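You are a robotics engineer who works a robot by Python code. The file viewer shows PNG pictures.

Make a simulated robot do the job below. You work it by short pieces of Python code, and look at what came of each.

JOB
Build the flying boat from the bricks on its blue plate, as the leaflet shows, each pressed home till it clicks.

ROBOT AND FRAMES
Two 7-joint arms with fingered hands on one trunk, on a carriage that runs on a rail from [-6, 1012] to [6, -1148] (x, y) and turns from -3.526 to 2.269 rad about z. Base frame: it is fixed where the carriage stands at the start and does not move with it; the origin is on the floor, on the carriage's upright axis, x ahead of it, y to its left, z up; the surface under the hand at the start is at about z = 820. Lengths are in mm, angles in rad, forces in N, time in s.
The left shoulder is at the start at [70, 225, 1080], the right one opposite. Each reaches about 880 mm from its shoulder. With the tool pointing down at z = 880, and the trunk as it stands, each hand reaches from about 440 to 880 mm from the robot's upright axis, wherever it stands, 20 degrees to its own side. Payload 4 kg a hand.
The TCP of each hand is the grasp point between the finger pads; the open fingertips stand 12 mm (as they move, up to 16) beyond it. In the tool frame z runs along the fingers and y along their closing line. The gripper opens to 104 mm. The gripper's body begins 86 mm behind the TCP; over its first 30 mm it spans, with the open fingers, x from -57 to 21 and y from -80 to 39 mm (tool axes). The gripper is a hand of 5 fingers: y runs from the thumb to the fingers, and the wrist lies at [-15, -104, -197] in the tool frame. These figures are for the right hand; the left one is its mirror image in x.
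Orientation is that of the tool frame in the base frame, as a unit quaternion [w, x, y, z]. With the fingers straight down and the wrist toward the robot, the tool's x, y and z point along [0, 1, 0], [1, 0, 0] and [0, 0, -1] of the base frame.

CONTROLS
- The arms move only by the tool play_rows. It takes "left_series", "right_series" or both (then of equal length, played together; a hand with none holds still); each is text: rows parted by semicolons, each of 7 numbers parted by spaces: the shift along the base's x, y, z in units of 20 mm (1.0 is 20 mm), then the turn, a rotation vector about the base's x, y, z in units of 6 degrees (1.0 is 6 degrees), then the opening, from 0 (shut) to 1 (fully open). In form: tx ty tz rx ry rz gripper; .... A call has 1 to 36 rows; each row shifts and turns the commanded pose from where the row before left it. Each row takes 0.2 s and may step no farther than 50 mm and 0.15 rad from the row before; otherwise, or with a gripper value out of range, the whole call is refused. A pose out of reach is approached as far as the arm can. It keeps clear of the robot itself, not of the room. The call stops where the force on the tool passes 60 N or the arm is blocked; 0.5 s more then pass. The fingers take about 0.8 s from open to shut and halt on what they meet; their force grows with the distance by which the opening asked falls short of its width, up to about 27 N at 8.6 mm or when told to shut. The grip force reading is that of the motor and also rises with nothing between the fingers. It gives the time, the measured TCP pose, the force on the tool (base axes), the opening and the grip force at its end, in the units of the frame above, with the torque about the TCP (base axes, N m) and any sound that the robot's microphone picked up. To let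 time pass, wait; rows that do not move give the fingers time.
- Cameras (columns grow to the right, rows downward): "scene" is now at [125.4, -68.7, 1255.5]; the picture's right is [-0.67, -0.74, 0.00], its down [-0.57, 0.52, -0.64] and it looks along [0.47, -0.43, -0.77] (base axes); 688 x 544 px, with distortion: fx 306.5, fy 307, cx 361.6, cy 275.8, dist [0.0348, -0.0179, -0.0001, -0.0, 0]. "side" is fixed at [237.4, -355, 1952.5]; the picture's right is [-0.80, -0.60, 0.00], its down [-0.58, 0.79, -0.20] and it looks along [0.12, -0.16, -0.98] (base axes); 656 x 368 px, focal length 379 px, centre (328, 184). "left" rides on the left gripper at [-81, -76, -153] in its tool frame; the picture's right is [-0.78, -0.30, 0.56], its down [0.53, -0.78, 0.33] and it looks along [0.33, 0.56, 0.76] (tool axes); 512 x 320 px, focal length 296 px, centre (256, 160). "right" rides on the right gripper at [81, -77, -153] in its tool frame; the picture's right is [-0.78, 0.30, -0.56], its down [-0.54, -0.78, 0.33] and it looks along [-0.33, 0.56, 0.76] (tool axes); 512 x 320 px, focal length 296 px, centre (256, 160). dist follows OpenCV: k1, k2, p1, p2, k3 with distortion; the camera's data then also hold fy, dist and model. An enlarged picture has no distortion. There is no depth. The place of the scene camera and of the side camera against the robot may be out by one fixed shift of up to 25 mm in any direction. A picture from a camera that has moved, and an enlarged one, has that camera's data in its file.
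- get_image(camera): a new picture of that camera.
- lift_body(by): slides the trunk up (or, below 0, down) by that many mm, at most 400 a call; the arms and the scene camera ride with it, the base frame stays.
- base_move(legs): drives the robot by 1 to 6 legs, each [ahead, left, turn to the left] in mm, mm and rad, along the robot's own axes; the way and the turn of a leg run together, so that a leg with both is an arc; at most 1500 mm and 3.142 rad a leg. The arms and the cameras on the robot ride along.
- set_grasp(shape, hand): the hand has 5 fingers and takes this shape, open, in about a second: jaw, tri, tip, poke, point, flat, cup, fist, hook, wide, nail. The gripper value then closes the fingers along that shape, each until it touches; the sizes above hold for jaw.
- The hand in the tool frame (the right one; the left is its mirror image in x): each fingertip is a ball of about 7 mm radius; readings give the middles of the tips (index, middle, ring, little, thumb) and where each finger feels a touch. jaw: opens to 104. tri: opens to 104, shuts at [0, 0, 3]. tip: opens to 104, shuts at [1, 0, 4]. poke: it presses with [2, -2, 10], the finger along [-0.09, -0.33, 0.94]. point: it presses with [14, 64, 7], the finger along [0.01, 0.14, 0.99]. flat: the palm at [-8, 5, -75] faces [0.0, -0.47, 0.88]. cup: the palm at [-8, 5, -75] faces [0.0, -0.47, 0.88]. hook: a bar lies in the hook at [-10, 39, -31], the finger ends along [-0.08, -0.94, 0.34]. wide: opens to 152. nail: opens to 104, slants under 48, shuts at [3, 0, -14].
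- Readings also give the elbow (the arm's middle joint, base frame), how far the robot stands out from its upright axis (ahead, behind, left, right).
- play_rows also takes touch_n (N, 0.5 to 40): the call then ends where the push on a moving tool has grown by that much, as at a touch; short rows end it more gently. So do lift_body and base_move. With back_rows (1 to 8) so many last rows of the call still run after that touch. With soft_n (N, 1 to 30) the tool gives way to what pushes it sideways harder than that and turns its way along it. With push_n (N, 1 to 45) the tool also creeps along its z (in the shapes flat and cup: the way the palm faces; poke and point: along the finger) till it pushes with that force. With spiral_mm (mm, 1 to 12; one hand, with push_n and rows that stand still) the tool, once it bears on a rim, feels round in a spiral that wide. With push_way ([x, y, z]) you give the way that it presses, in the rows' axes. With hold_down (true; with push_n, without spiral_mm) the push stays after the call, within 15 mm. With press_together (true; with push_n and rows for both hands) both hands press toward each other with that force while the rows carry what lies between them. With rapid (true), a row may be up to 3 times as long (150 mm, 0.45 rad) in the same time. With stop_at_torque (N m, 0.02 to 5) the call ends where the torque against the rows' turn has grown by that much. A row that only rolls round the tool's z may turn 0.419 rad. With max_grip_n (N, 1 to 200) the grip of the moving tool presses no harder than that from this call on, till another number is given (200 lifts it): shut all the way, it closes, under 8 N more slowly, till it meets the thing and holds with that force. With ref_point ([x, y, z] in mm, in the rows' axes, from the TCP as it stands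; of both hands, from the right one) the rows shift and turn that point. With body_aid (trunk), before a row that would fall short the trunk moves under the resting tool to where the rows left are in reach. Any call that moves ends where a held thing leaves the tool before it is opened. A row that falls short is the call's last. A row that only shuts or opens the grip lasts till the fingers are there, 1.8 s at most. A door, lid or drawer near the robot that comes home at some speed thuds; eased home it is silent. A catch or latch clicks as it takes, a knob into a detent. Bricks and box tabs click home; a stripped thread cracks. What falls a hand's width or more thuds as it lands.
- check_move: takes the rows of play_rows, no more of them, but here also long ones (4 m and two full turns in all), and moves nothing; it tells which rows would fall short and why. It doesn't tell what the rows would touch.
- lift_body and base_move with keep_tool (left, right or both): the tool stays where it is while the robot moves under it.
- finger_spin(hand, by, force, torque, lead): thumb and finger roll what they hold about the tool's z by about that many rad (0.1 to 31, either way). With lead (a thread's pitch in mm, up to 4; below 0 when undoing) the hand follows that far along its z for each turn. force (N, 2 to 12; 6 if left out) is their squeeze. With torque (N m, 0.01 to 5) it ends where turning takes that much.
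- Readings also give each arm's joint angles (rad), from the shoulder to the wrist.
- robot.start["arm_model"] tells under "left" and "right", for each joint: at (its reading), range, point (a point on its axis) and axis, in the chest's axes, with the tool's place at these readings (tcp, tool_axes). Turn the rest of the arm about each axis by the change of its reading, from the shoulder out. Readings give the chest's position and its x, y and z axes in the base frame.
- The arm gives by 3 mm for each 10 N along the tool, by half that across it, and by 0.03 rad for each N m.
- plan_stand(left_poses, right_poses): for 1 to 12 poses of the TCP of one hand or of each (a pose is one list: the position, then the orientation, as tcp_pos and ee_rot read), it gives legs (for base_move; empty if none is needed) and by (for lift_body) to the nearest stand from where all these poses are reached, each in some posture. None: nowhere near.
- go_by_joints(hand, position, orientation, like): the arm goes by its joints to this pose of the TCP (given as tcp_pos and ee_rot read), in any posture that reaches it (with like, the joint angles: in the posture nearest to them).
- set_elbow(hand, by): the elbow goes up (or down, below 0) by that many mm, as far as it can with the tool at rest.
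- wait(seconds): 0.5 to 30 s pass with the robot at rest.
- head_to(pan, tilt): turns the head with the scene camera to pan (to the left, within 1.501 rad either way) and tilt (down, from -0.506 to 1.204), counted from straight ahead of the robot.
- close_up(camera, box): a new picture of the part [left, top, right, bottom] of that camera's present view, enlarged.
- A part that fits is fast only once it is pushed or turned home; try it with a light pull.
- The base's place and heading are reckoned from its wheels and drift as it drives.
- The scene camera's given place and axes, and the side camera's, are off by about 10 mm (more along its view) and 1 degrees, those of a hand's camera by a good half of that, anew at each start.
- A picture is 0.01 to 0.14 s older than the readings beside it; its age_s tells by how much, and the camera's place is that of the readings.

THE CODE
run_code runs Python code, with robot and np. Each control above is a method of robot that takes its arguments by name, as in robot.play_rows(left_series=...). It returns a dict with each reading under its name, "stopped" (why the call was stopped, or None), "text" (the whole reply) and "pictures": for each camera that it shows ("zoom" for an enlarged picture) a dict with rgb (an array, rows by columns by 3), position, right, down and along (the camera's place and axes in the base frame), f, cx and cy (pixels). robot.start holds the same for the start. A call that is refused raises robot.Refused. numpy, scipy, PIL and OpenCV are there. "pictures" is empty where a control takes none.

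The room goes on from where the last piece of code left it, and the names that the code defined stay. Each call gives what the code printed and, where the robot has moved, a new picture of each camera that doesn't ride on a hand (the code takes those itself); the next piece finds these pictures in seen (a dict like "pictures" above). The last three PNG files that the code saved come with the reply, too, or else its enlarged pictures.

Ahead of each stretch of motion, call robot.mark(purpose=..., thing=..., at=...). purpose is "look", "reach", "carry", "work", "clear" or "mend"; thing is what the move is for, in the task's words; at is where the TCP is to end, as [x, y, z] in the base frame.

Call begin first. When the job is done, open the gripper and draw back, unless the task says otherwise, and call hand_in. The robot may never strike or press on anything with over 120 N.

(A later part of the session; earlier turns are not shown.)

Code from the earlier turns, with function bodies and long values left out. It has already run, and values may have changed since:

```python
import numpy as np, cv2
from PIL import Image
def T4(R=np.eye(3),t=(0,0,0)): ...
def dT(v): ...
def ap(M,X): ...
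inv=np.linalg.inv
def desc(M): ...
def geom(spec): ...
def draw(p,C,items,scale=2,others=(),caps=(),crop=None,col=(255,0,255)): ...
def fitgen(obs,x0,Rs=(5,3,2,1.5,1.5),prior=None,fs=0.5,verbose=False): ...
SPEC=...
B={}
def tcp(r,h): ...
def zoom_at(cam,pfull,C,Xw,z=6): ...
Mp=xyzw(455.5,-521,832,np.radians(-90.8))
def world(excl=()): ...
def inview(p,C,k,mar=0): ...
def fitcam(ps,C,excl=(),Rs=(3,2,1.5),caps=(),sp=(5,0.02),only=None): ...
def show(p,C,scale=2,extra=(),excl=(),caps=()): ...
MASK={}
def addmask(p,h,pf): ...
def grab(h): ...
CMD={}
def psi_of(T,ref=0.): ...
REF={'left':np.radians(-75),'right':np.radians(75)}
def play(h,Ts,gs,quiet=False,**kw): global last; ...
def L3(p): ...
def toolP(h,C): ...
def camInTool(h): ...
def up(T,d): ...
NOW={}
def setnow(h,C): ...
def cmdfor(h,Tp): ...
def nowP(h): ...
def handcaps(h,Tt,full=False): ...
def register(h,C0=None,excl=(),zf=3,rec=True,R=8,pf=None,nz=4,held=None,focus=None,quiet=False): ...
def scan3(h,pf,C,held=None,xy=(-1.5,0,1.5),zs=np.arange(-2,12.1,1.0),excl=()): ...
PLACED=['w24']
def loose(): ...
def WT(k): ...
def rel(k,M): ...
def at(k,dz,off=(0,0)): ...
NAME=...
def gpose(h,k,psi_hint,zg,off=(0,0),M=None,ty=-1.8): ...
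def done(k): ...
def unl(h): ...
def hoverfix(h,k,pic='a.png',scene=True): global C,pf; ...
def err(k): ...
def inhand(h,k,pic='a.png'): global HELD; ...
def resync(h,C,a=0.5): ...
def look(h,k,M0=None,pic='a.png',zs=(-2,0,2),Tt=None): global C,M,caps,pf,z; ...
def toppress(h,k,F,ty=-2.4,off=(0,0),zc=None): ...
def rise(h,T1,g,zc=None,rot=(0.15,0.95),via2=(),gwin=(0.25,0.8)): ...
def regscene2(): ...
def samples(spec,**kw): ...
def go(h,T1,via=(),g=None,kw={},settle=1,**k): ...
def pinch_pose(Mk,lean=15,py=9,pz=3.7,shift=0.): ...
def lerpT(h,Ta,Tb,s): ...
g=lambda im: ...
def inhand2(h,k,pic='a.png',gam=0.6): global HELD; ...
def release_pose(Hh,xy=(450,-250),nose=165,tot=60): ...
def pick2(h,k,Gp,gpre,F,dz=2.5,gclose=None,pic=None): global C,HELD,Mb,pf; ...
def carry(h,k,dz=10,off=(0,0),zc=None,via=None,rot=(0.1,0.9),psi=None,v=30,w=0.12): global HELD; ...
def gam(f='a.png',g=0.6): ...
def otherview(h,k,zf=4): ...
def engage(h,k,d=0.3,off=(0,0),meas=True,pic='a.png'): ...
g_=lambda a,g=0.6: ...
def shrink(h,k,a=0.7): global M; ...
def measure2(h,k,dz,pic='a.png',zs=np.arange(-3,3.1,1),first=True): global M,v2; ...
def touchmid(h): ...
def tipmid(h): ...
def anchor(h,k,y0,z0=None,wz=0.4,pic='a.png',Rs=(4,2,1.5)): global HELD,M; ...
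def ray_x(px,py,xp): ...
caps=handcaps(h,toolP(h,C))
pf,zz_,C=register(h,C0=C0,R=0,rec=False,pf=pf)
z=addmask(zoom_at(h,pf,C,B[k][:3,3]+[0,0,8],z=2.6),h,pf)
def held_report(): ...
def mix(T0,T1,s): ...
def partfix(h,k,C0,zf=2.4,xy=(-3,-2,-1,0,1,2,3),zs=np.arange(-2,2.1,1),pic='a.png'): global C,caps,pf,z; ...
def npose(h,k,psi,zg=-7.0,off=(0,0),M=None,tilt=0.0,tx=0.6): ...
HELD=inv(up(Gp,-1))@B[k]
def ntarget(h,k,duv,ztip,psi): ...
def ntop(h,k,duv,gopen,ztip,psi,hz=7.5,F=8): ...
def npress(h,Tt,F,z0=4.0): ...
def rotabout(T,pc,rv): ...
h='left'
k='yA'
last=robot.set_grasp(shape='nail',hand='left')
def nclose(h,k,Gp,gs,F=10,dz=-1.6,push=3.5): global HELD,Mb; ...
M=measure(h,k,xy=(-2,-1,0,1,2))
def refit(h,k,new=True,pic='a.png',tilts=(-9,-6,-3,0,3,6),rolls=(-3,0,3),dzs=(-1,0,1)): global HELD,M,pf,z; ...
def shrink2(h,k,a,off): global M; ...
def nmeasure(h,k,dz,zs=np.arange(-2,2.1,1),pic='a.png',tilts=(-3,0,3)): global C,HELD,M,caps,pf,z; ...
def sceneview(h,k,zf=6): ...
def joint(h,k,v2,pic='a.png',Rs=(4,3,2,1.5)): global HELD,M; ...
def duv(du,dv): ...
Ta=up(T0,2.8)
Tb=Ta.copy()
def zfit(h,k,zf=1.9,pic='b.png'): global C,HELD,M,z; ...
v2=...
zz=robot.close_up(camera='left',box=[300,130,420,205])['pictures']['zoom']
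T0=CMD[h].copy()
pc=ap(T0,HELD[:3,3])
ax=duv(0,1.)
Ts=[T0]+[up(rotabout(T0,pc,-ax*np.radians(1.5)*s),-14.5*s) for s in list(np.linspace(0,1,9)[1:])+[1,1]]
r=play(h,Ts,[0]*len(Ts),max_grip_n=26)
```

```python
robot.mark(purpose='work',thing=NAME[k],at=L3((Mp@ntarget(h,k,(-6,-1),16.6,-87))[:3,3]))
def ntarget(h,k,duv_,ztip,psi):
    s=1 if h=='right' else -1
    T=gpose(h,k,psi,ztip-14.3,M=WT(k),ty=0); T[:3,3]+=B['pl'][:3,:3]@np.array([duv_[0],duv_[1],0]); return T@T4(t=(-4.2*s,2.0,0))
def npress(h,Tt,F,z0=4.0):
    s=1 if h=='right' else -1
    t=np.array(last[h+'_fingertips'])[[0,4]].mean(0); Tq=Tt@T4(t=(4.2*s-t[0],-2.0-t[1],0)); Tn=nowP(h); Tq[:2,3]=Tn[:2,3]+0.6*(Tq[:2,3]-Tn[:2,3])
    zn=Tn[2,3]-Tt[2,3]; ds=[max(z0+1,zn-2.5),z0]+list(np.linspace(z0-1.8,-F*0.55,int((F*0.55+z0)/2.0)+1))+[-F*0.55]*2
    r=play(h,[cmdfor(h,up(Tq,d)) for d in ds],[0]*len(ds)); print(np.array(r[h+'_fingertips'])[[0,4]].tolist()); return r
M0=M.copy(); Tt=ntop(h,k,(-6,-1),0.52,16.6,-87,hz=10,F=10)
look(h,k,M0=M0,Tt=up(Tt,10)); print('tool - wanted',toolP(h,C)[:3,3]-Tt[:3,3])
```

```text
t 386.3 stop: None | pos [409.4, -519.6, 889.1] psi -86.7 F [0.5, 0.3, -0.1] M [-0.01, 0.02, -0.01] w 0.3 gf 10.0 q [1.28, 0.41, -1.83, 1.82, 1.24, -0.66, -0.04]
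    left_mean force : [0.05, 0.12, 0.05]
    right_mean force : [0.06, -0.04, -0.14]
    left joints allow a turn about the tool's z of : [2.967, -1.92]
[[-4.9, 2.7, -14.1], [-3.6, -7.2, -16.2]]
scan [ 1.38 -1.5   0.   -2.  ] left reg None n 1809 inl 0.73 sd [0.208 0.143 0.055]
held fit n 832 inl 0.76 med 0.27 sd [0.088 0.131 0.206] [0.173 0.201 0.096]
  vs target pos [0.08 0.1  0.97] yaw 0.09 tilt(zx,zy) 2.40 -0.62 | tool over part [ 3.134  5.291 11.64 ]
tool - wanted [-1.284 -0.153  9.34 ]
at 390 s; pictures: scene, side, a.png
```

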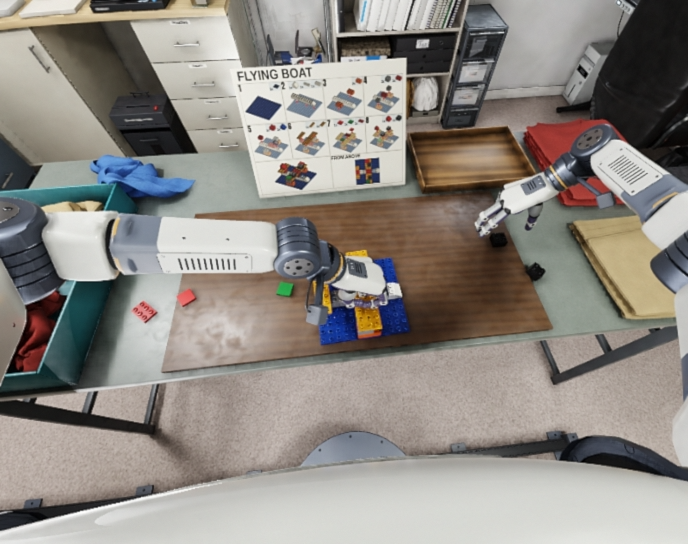

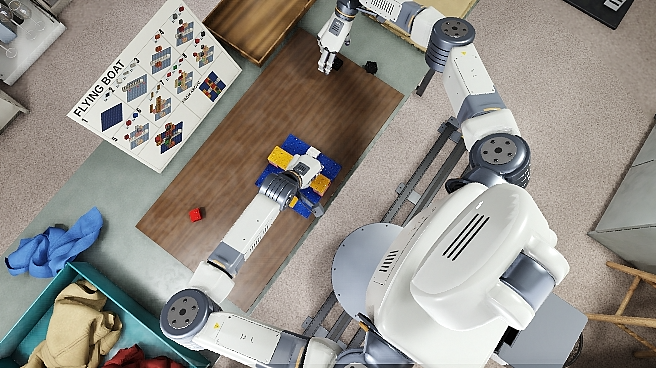

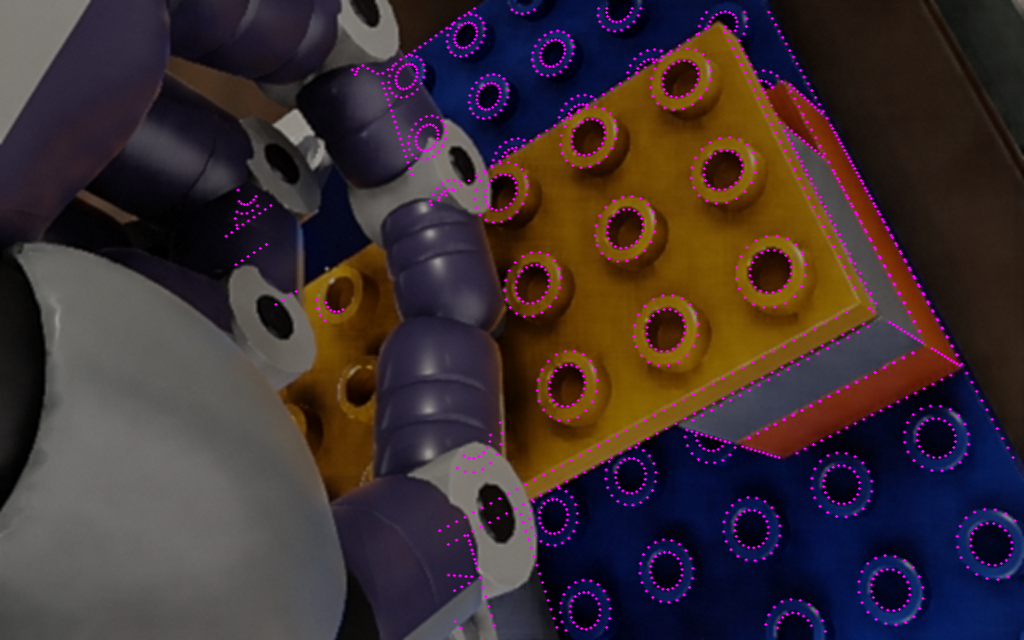

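```python
Tt[:3,3]+=B['pl'][:3,:3]@np.array([-1.3,1.0,0])
r=npress(h,Tt,27,z0=3.5)
look(h,k,Tt=up(Tt,-1),zs=(-3,-2,-1,0,1,2))
```

```text
t 395.0 stop: None | pos [409.2, -522.3, 877.5] psi -87.5 F [-0.1, 4.0, 25.0] M [-0.1, 0.25, -0.03] w 0.3 gf 9.7 q [1.25, 0.42, -1.83, 1.79, 1.25, -0.61, -0.1]
    left_mean force : [-0.3, 4.07, 25.72]
    left_touch : [[-7.2, 1.0, -11.1], None, None, None, None]
    right_mean force : [0.56, -0.22, 0.3]
    left joints allow a turn about the tool's z of : [2.967, -2.793]
    heard : click
[[-5.7, 2.1, -15.7], [-2.0, -6.3, -17.3]]
scan [ 1.38  2.2  -0.7   0.  ] left reg None n 2020 inl 0.74 sd [0.181 0.118 0.053]
held fit n 793 inl 0.73 med 0.25 sd [0.083 0.136 0.203] [0.164 0.211 0.103]
  vs target pos [0.21 0.08 0.05] yaw 0.01 tilt(zx,zy) -0.43 0.00 | tool over part [3.576 4.169 1.096]
at 400 s; pictures: scene, side, a.png
```

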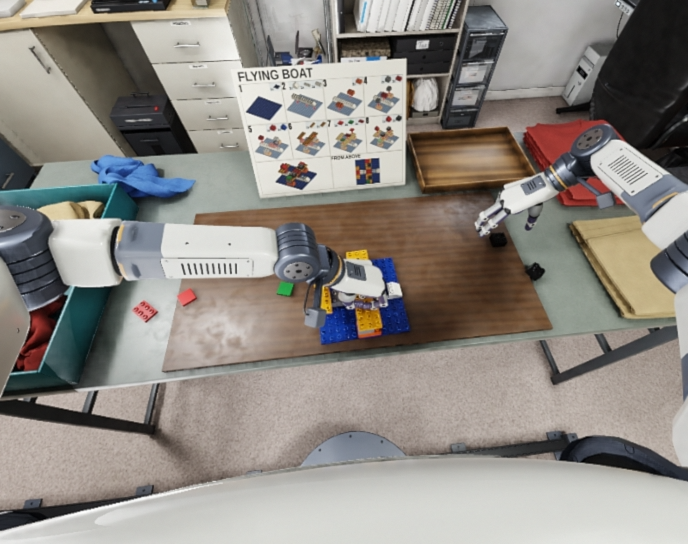

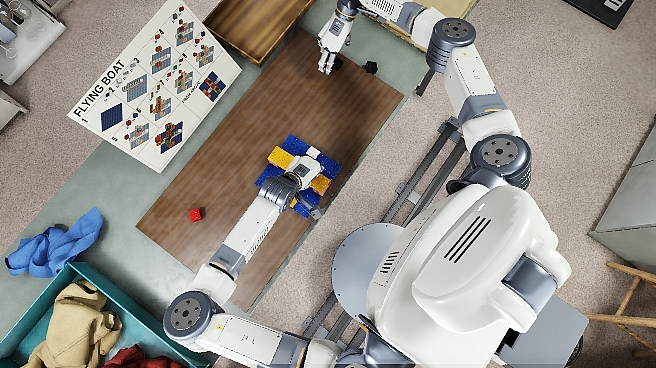

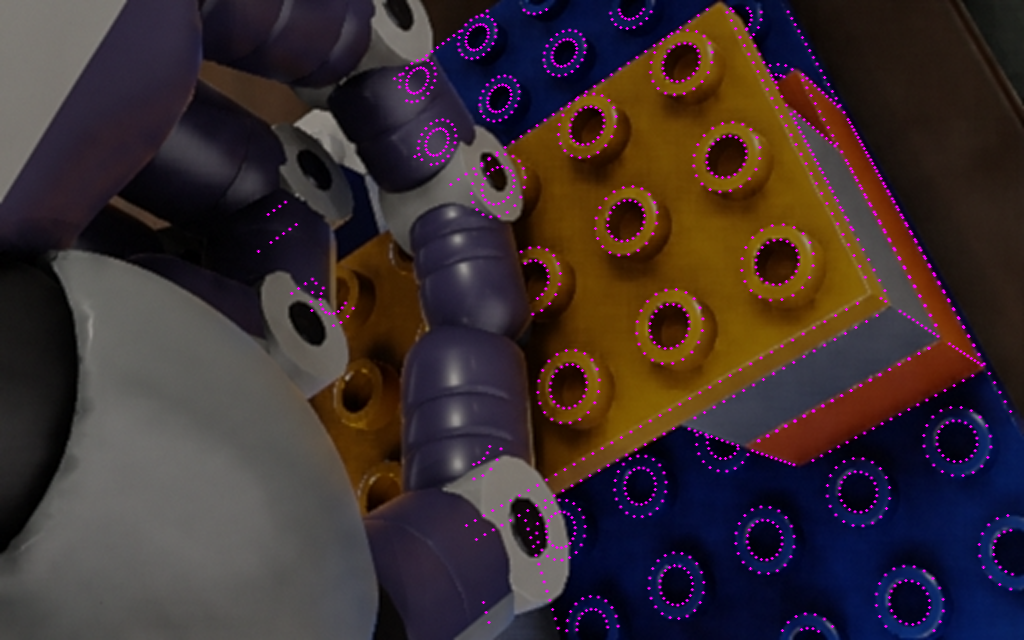

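```python
done('yA'); k='gt'
Gp=npose(h,k,-17,zg=-6.3,tilt=0.0,tx=-0.3); T1=up(Mp@Gp,32); print(T1[:3,3],np.degrees(psi_of(T1,REF[h])),SPEC[k],geom(SPEC[k])[:3])
robot.mark(purpose='reach',thing=NAME[k],at=L3((Mp@Gp)[:3,3]))
r=rise(h,T1,0.41,zc=905)
hoverfix(h,k); print(np.array(last[h+'_fingertips']))
```

```text
[ 493.937 -347.434  857.624] -17.10650497900498 (2, 2, 'tile') (15.8, 15.8, 6.2)
t 403.3 stop: None | pos [494.8, -346.1, 856.8] psi -17.2 F [0.0, 0.0, -0.3] M [-0.02, 0.01, -0.01] w 42.8 gf 0.1 q [0.96, 0.76, -1.56, 1.94, 0.4, -1.03, 1.17]
    left joints allow a turn about the tool's z of : [0.698, -2.094]
scene cam [ -24.351 -320.247  629.663] plate pos [ 2.48 -4.29  0.  ] yaw 3.92 tilt(zx,zy)  n 1737 inl 0.90
left reg (1, 1, 1.75, 1.07) n 2524 inl 0.67 sd [0.061 0.05  0.052]
vision-cmd [ 0.831 -0.074 -0.978] [ 0.039 -0.216  0.005] reading-cmd [ 0.863  1.334 -0.824]
brick refit [ 0.58  -0.489] -0.06 inl 0.72
tool in brick pos [-1.06  1.99 24.71] yaw -179.93 tilt(zx,zy) -0.10 0.19
[[ -1.4  29.4 -14. ]
 [  9.   -3.5 -47.4]
 [ 25.1  -6.9 -55.5]
 [ 36.3  -8.4 -62. ]
 [ -1.5 -29.  -15.4]]
at 409 s; pictures: scene, side, a.png
```

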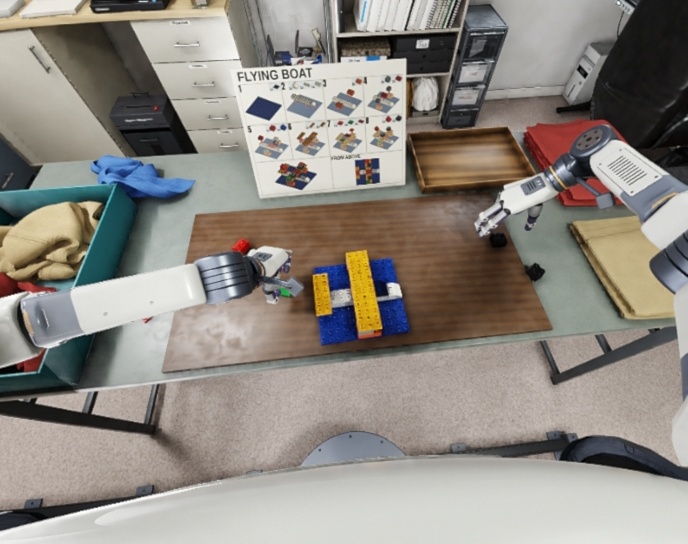

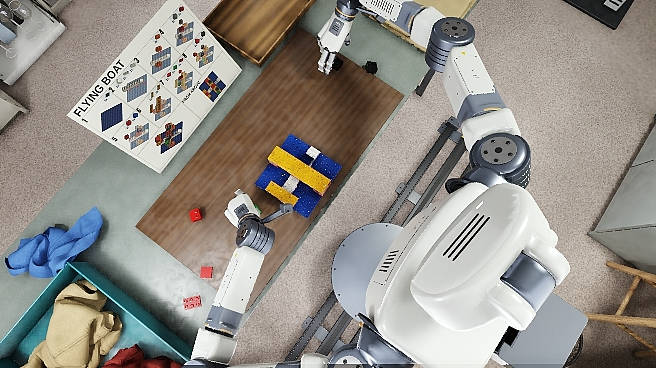

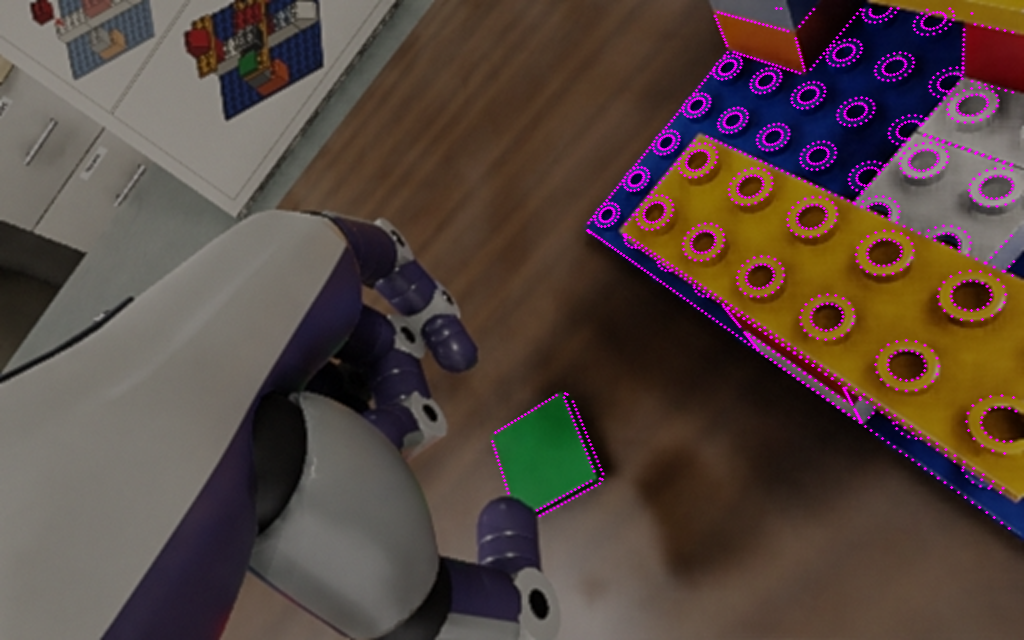

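```python
resync(h,C)
Gp=npose(h,k,-17,zg=-6.3,tilt=0.0,tx=-0.3)
r=go(h,cmdfor(h,up(Gp,2.2)),via=[cmdfor(h,up(Gp,12))[:3,3]],g=0.39,v=10,rad=8,gwin=(0,0.6))
partfix(h,k,up(Gp,2.2)@camInTool(h),zf=3.3,pic=None); print('want',desc(inv(B[k])@Gp))
r=nclose(h,k,Gp,[0.39,0.39,0.36],F=9,dz=-2.0,push=3.2)
```

```text
t 412.3 stop: None | pos [494.6, -348.8, 827.6] psi -17.2 F [-0.1, 0.1, 0.4] M [0.0, 0.01, -0.01] w 41.7 gf 0.1 q [0.92, 0.74, -1.59, 1.88, 0.34, -0.98, 1.19]
    left joints allow a turn about the tool's z of : [0.698, -2.094]
scan [1.47 1.   0.   0.  ] inl 0.94 tool in part pos [ 1.05  0.38 -3.28] yaw -179.60 tilt(zx,zy) -0.23 -0.54
want pos [-0.3  0.7 -6.3] yaw 180.00 tilt(zx,zy) 0.00 0.00
t 415.3 stop: None | pos [494.6, -348.1, 825.1] psi -17.7 F [0.0, 1.5, 4.1] M [0.0, 0.01, 0.01] w 28.6 gf 8.5 q [0.91, 0.74, -1.59, 1.88, 0.32, -0.96, 1.19]
    left_mean force : [-0.44, 0.26, 3.27]
    left_touch : [[0.6, 16.6, -11.5], None, None, None, [1.3, -16.0, -9.2]]
    right_mean force : [0.03, 0.05, -0.19]
    left joints allow a turn about the tool's z of : [0.698, -2.269]
[[-1.4, 21.1, -15.6], [-1.0, -21.7, -14.8]]
held fit n 145 inl 0.86 med 0.15 sd [0.307 0.392 0.606] [0.447 0.322 0.194]
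  moved in hand pos [ 0.27 -0.25  2.19] yaw 1.31 tilt(zx,zy) 0.65 2.21 | tool in brick [-0.429  1.327 -9.457]
pos [-0.57 -0.95 -9.49] yaw 178.69 tilt(zx,zy) -0.65 2.21
touch in part [[-0.8, 17.5, 2.7], [-2.2, -15.0, -0.9]] tips [[1.3, 21.8, 7.0], [-0.1, -20.9, 4.5]]
at 416 s; pictures: scene, side, a.png
```

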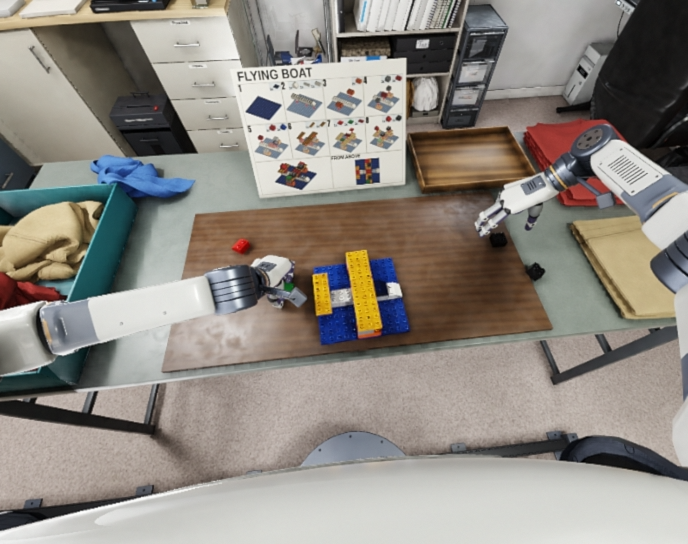

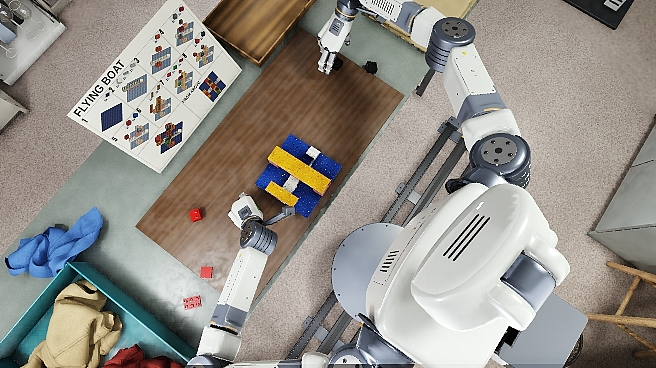

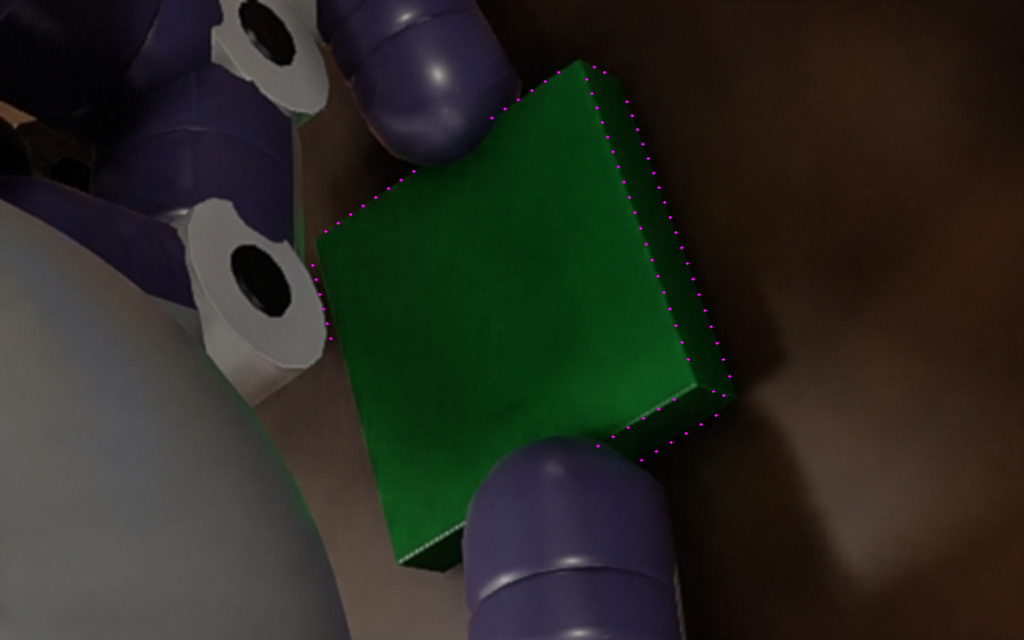

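```python
z=addmask(zoom_at(h,pf,camInTool(h),HELD[:3,3],z=3.3),h,pf); print([ (a,getattr(z[a],'shape',None)) for a in z])
caps_=handcaps(h,np.eye(4)); print([(np.round(c[0],0).tolist(),c[1]) for c in caps_])
im=g_(z['rgb'],0.6).copy()
if 'mask' in z: im[z['mask']>0]=(im[z['mask']>0]*0.5+np.array([0,0,120])).astype(np.uint8)
Image.fromarray(im).resize((1024,640)).save('a.png')
```

```text
[('position', (3,)), ('right', (3,)), ('down', (3,)), ('along', (3,)), ('f', None), ('cx', None), ('cy', None), ('age_s', None), ('rgb', (320, 512, 3)), ('mask', (320, 512))]
[([-1.0, 22.0, -16.0], 8.0), ([-1.0, 25.0, -25.0], 8.5), ([-1.0, 28.0, -33.0], 10.0), ([-1.0, 35.0, -37.0], 10.0), ([-1.0, 41.0, -41.0], 11.0), ([-1.0, 48.0, -45.0], 12.0), ([-1.0, -23.0, -15.0], 8.5), ([-1.0, -26.0, -24.0], 9.5), ([-1.0, -30.0, -33.0], 11.0), ([-1.0, -32.0, -40.0], 11.0), ([-0.0, -35.0, -48.0], 13.0), ([0.0, -38.0, -55.0], 17.0)]
at 418 s; pictures: a.png
```

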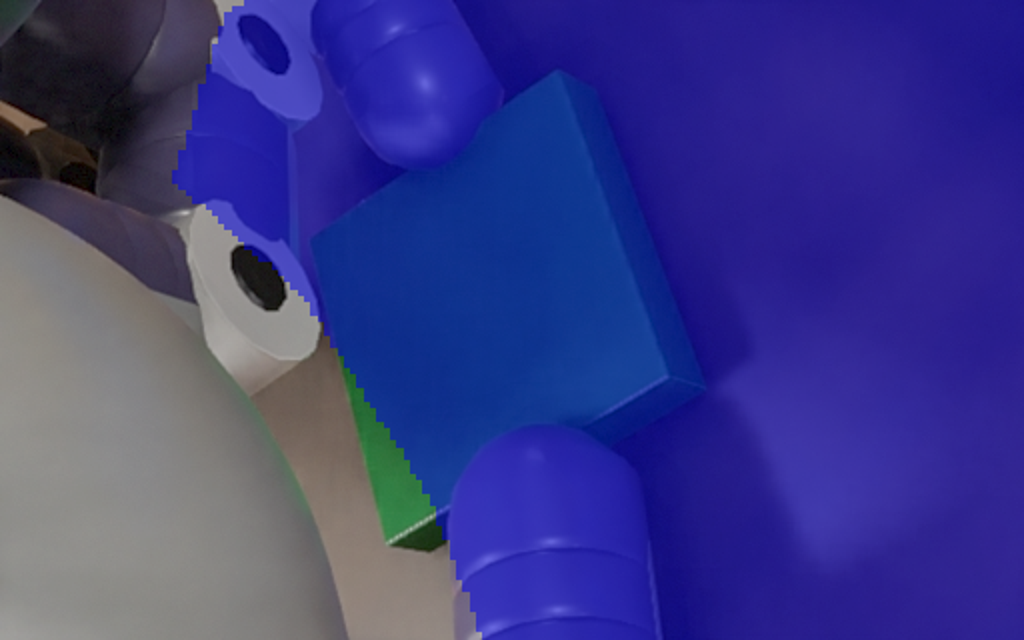

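```python
robot.mark(purpose='carry',thing=NAME[k],at=L3((Mp@at(k,0))[:3,3]))
T1=CMD[h].copy(); r=play(h,[up(T1,d_) for d_ in (3,9,18,28)],[0.0]*4); print(np.array(r[h+'_fingertips'])[[0,4]].tolist())
pf=grab(h); Image.fromarray(g_(pf['rgb'],0.55)).resize((1536,960),Image.LANCZOS).save('a.png')
import dis; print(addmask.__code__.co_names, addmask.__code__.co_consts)
```

```text
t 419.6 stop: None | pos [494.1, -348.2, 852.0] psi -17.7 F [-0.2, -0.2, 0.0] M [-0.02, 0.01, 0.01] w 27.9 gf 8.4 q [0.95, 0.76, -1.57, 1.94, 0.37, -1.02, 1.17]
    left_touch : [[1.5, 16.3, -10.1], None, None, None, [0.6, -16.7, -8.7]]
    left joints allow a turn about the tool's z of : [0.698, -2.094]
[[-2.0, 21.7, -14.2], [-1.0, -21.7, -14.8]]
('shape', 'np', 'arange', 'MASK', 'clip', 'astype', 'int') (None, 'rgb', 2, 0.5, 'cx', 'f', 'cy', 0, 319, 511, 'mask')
at 420 s; pictures: scene, side, a.png
```

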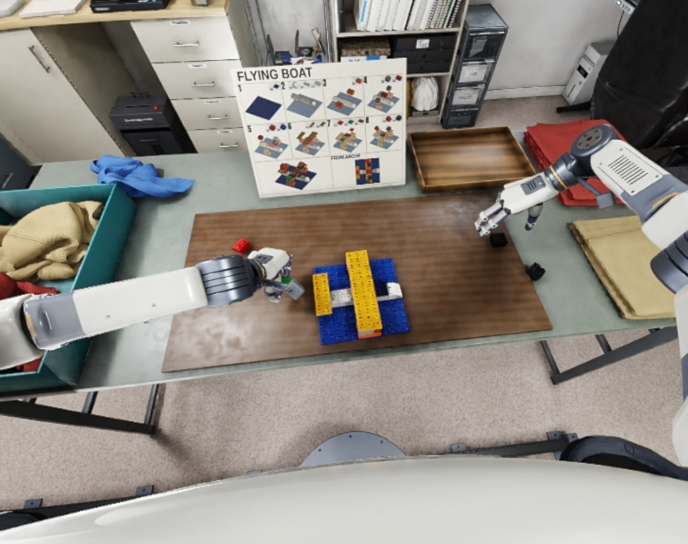

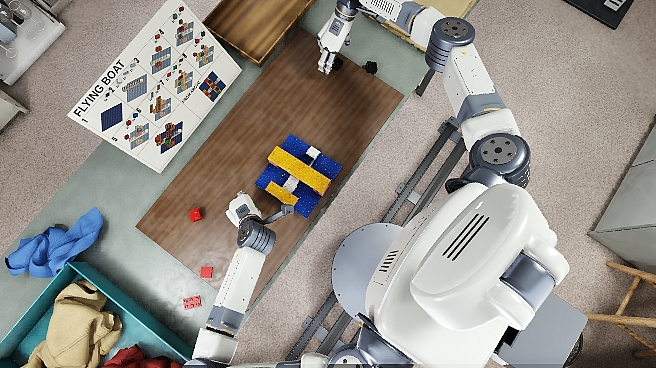

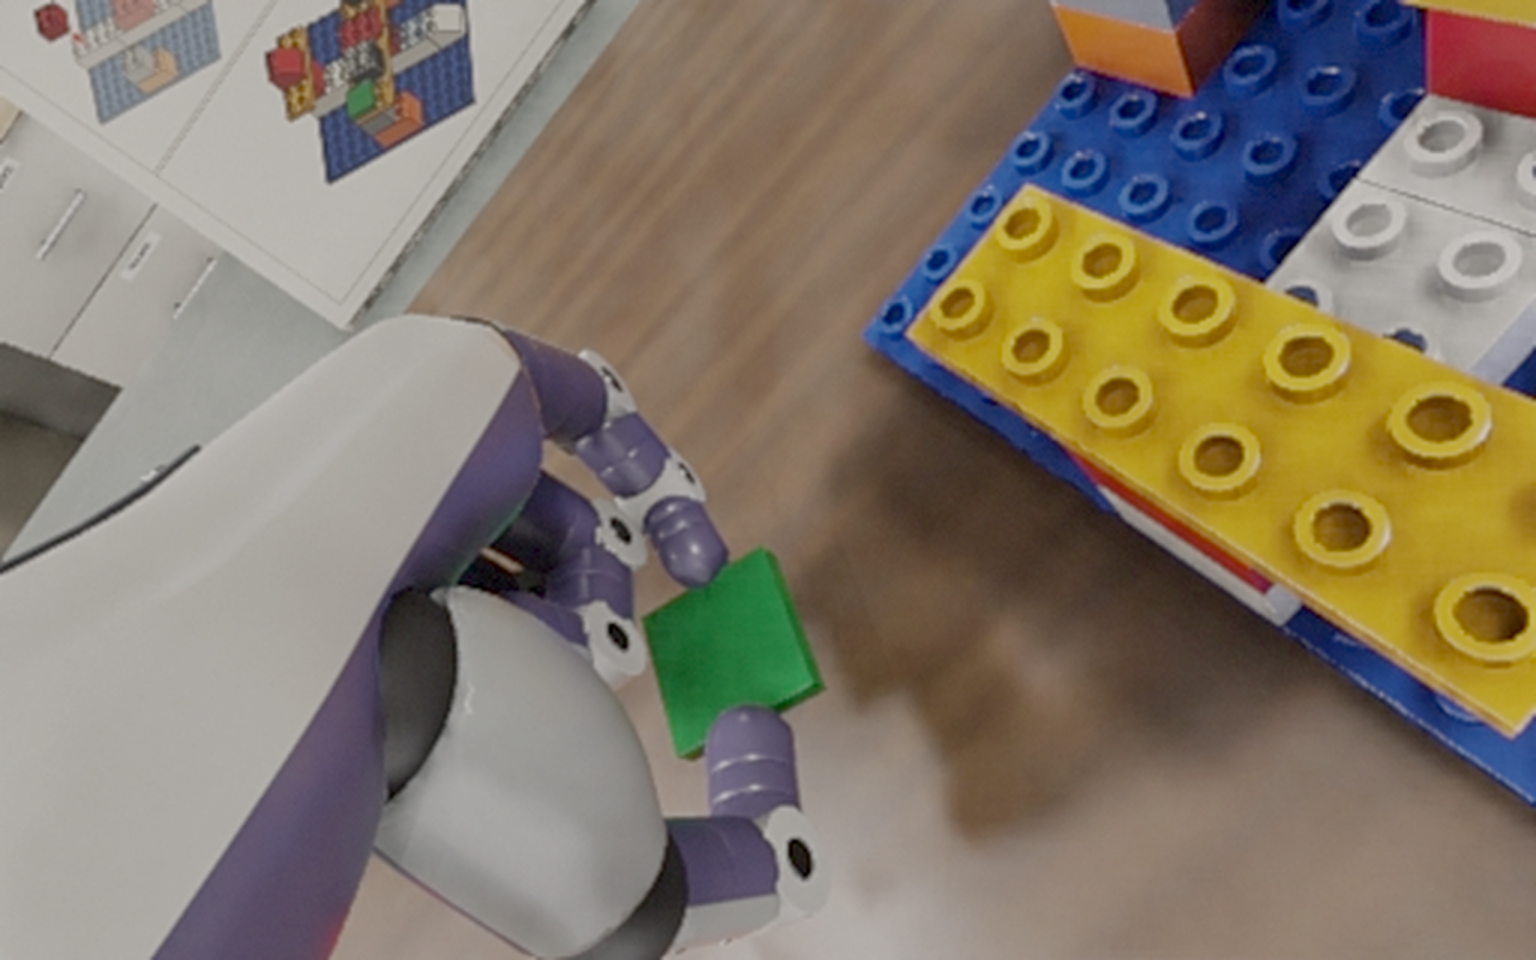

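```python
import cv2
print(MASK['left'].dtype,MASK['left'].shape,MASK['left'].mean())
MASK0={a:MASK[a].copy() for a in MASK}
poly=np.array([(0,555),(200,435),(350,325),(420,305),(500,315),(600,340),(635,385),(660,440),(650,500),(652,548),(640,575),(641,625),(650,660),(640,682),(622,695),(650,760),(672,808),(760,812),(830,840),(836,900),(800,960),(0,960)])
m=np.ones((960,1536),np.uint8); cv2.fillPoly(m,[poly.astype(np.int32)],0); MN=(cv2.resize(m*255,(512,320),interpolation=cv2.INTER_AREA)>250).astype(MASK['left'].dtype)
MASK['left']=MN
handcaps0=handcaps
def handcaps(h,T,*a,**kw):
    if last.get(h+'_shape')!='nail' or (a and a[0]): return handcaps0(h,T,*a,**kw)
    t=np.array(last[h+'_fingertips']); c=[]
    for s,r_ in ((0,7.6),(0.35,7.8),(0.7,8),(1,9.5)): c.append((t[0]+s*np.array([0,18,-7.]),r_))
    for s in (0.5,1): c.append((t[0]+np.array([0,18,-7.])+s*np.array([0,14,-20.]),9.5))
    for s,r_ in ((0,8.6),(0.35,9),(0.7,9.3),(1,11)): c.append((t[4]+s*np.array([0,-24,-9.]),r_))
    return [(ap(T,p),r_) for p,r_ in c]
NOW.pop(h,None); HELD=HELD.copy(); HELD[2,3]=-7.3
inhand(h,k); held_report(); inhand(h,k); held_report()
```

```text
bool (320, 512) 0.752587890625
held fit n 172 inl 0.98 med 0.16 sd [0.132 0.142 0.258] [0.259 0.281 0.142]
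  moved in hand pos [-1.69  2.05 -1.89] yaw -0.51 tilt(zx,zy) 4.40 -2.17 | tool in brick [ 1.648 -0.992 -5.228]
pos [ 1.19  0.99 -5.35] yaw 179.37 tilt(zx,zy) -5.10 0.13
touch in part [[-0.6, 15.3, 4.7], [0.1, -17.7, 3.3]] tips [[2.6, 20.7, 9.1], [1.1, -22.7, 9.6]]
held fit n 172 inl 0.99 med 0.16 sd [0.132 0.142 0.257] [0.262 0.28  0.14 ]
  moved in hand pos [-0.    0.01 -0.01] yaw -0.00 tilt(zx,zy) 0.02 0.02 | tool in brick [ 1.652 -1.003 -5.218]
pos [ 1.19  1.   -5.34] yaw 179.37 tilt(zx,zy) -5.12 0.15
touch in part [[-0.6, 15.3, 4.7], [0.1, -17.7, 3.3]] tips [[2.6, 20.7, 9.2], [1.1, -22.7, 9.6]]
at 423 s; pictures: a.png
```

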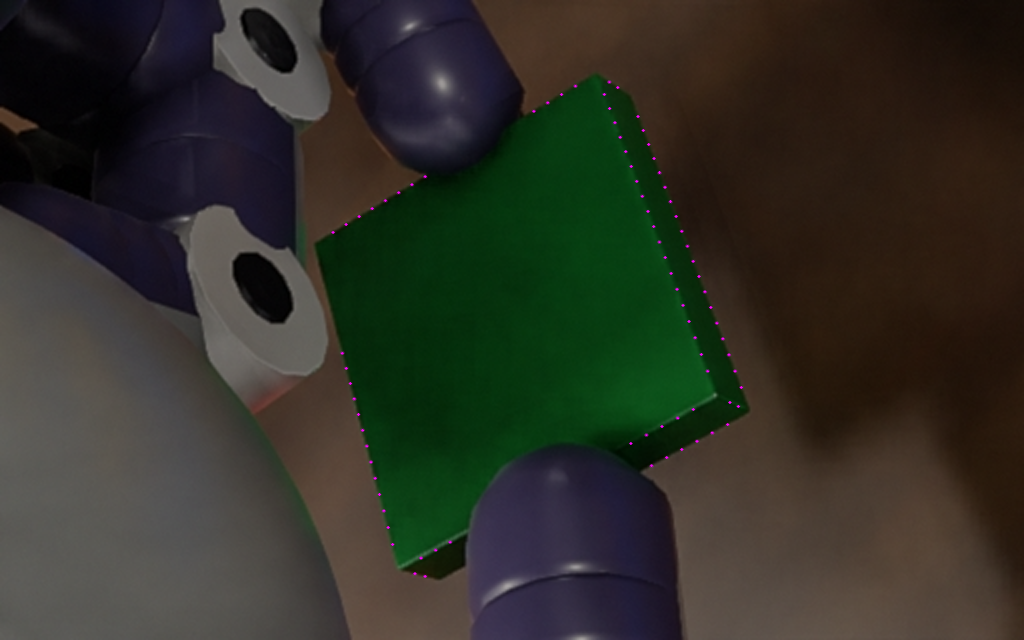

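```python
r=carry(h,k,dz=9.5,zc=902,psi=3,via=[[488,-355,902]],v=22,w=0.09)
def nm(h,k,dz,zs=np.arange(-3,3.1,1),xy=(-3,-2,-1,0,1,2,3),pic='a.png',zf=2.2):
    global pf,C,M,z,caps,HELD
    Hc=inv(camInTool(h))@HELD; pf=grab(h); ex=tuple(loose()); Tt=at(k,dz); Tt[:3,:3]=(inv(Mp)@tcp(last,h))[:3,:3]
    C0,b=scan3(h,pf,Tt@camInTool(h),(k,Hc),xy=xy,zs=zs,excl=ex); print('scan',b,end=' ')
    pf,zz_,C=register(h,C0=C0,held=(k,Hc),R=0,rec=False,pf=pf,excl=ex)
    caps=handcaps(h,toolP(h,C),False); M=C@Hc
    z=addmask(zoom_at(h,pf,C,M[:3,3]+[0,0,4],z=3.3),h,pf); refit(h,k,new=False,pic=None,tilts=(-3,0,3),rolls=(0,))
    zfit(h,k,zf=zf,pic=pic)
nm(h,k,9.5)
```

```text
psi -18 -> 2
t 426.1 stop: None | pos [371.4, -520.3, 883.5] psi 1.9 F [0.1, -0.4, -0.7] M [-0.01, -0.04, 0.04] w 27.9 gf 8.7 q [0.8, 0.23, -1.6, 2.04, 0.13, -1.75, 1.71]
    left_touch : [[0.5, 16.8, -10.3], None, None, None, [1.7, -16.6, -9.2]]
    left joints allow a turn about the tool's z of : [1.92, -0.349]
[[-2.0, 21.7, -14.2], [9.0, -3.3, -58.5], [0.5, -22.1, -15.1]]
scan [ 1.49 -1.   -1.   -3.  ] left reg None n 3445 inl 0.48 sd [0.166 0.148 0.122]
inl 0.87 vs target pos [-0.81 -0.58  4.44] yaw -1.22 tilt(zx,zy) 4.42 -0.24
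pos [ 1.43  0.61 -5.69] yaw -179.61 tilt(zx,zy) -9.37 0.49
touch in part [[0.1, 16.2, 4.8], [-0.7, -17.2, 3.3]] tips [[1.9, 21.0, 9.1], [-0.5, -22.8, 9.2]]
cam n 637 inl 0.79 part inl 0.90 vs target pos [-1.23 -1.33  5.31] yaw 2.09 tilt(zx,zy) 4.01 -0.78
at 431 s; pictures: scene, side, a.png
```

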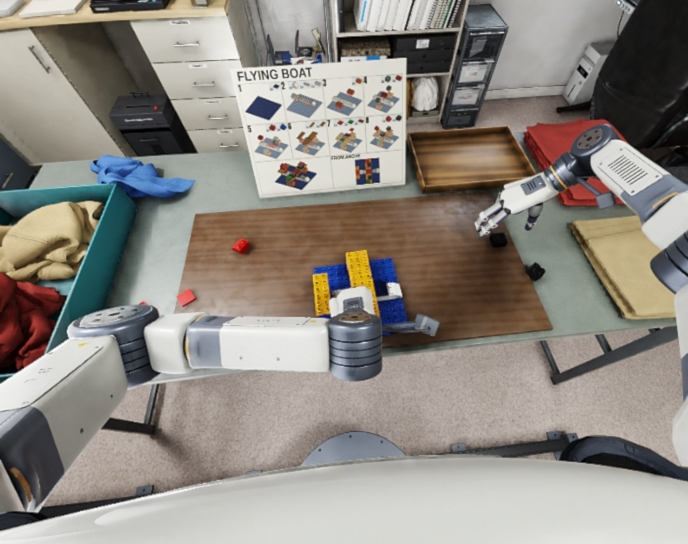

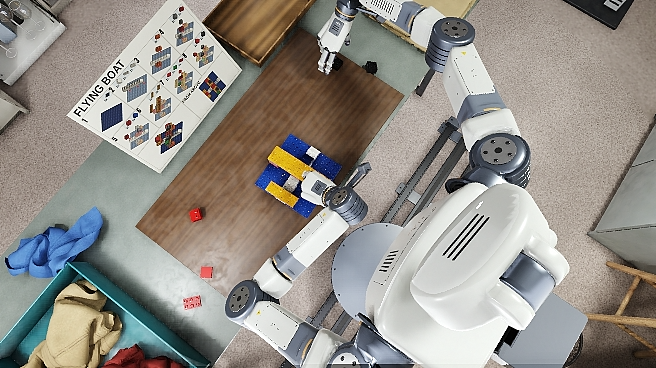

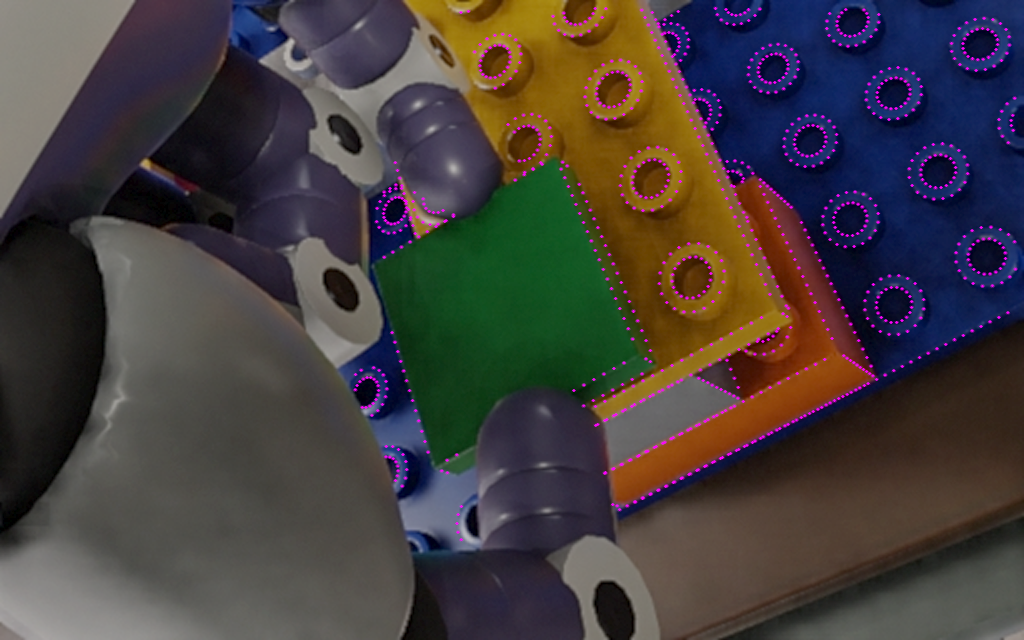

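```python
def tpsi(): return np.degrees(psi_of(Mp@toolP(h,C),REF[h]))
print('vision psi',tpsi(),desc(HELD))
for _ in range(2):
    zfit(h,k,zf=1.6); print('vision psi',tpsi(),desc(HELD), desc(toolP(h,C)))
print(desc(inv(Mp)@tcp(last,h)))
pf2,zz_,C2=register(h,C0=C,held=(k,inv(C)@M),R=0,rec=False,excl=tuple(loose())); print(desc(toolP(h,C2)))
Image.fromarray(g_(show(pf2,C2,caps=caps),0.7)).save('a.png')
```

```text
vision psi 2.4569302337688077 pos [ 0.88  0.67 -5.19] yaw 177.42 tilt(zx,zy) -9.26 -0.07
cam n 908 inl 0.80 part inl 0.90 vs target pos [-1.85 -1.16  4.86] yaw 0.32 tilt(zx,zy) 4.46 -0.58
vision psi 2.431373459515559 pos [ 1.51  0.74 -4.85] yaw 179.18 tilt(zx,zy) -9.75 0.07 pos [  8.18 -85.96  51.16] yaw -176.67 tilt(zx,zy) 5.27 0.92
cam n 898 inl 0.80 part inl 0.92 vs target pos [-1.83 -1.16  5.04] yaw 0.36 tilt(zx,zy) 4.70 -0.42
vision psi 2.4179710066938154 pos [ 1.44  0.68 -5.03] yaw 179.13 tilt(zx,zy) -10.02 0.16 pos [  8.15 -85.9   51.16] yaw -176.68 tilt(zx,zy) 5.31 0.86
pos [  8.53 -85.96  51.83] yaw -177.13 tilt(zx,zy) 5.43 0.35
left reg None n 3481 inl 0.77 sd [0.092 0.088 0.063]
pos [  8.15 -85.74  51.03] yaw -176.62 tilt(zx,zy) 5.28 0.67
at 438 s; pictures: b.png, a.png
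```

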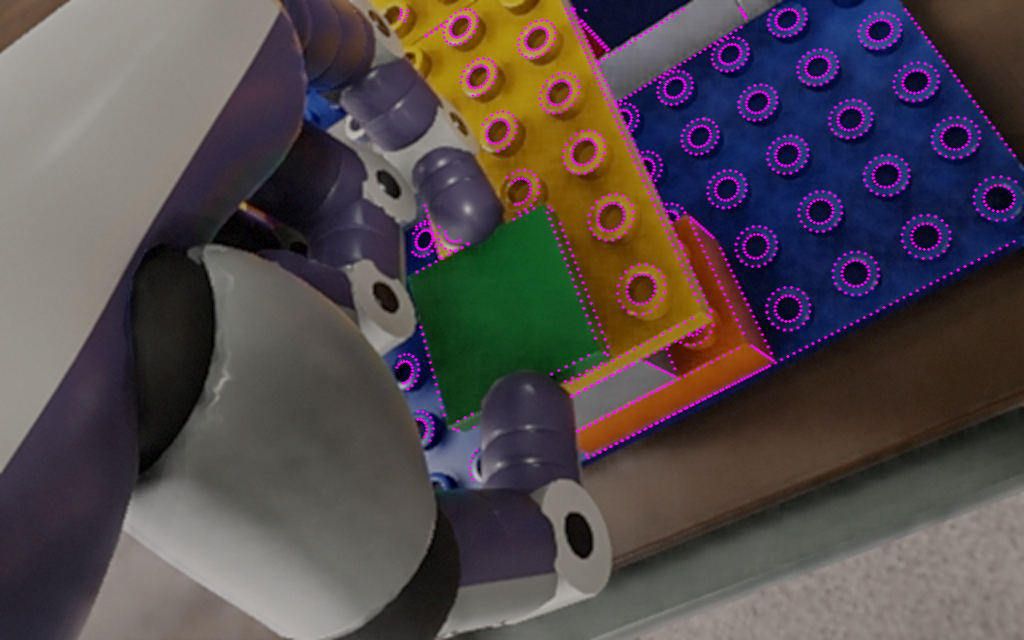

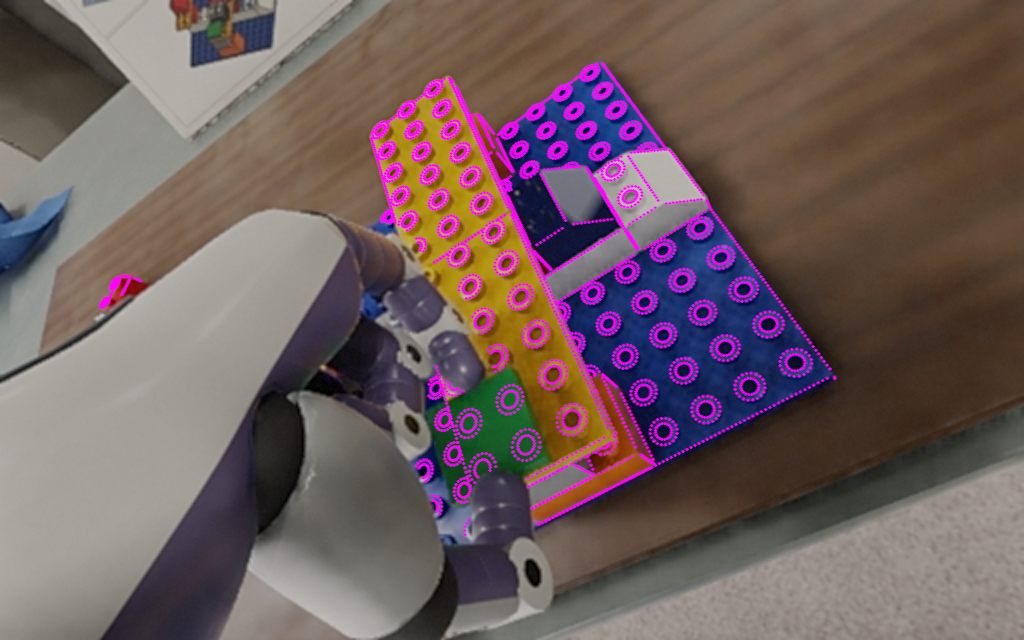

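```python
shrink(h,k,0.75)
T0=CMD[h].copy(); T1=cmdfor(h,at(k,5.8))
Tm=mix(T0,T1,0.4); Tm[2,3]=T1[2,3]+0.4
r=play(h,[Tm,mix(Tm,T1,0.8),T1,T1],[0]*4)
nm(h,k,5.8,zs=np.arange(-2,2.1,1),xy=(-2,-1,0,1,2),zf=1.7,pic=None); zfit(h,k,zf=1.9,pic='a.png')
```

```text
t 441.1 stop: None | pos [372.9, -520.9, 886.4] psi 2.1 F [0.3, 0.9, 0.1] M [0.04, -0.04, -0.01] w 27.6 gf 9.1 q [0.78, 0.27, -1.58, 2.07, 0.13, -1.69, 1.73]
    left_touch : [[0.8, 16.2, -10.3], None, None, None, [1.1, -15.9, -8.5]]
    left joints allow a turn about the tool's z of : [3.665, -1.222]
scan [1.56 0.   0.   0.  ] left reg None n 2625 inl 0.76 sd [0.11  0.106 0.066]
inl 0.88 vs target pos [-0.1   0.09  6.34] yaw -1.10 tilt(zx,zy) 1.07 0.50
pos [ 1.55  1.07 -4.87] yaw -179.83 tilt(zx,zy) -9.83 0.32
touch in part [[-0.2, 15.1, 5.6], [-0.1, -17.0, 3.6]] tips [[1.7, 19.9, 11.2], [0.9, -22.8, 10.1]]
cam n 873 inl 0.81 part inl 0.91 vs target pos [-0.45  0.39  5.49] yaw -1.31 tilt(zx,zy) 1.17 0.41
cam n 750 inl 0.80 part inl 0.88 vs target pos [-0.36  0.2   5.84] yaw -1.21 tilt(zx,zy) 1.10 0.62
at 447 s; pictures: scene, side, a.png
```

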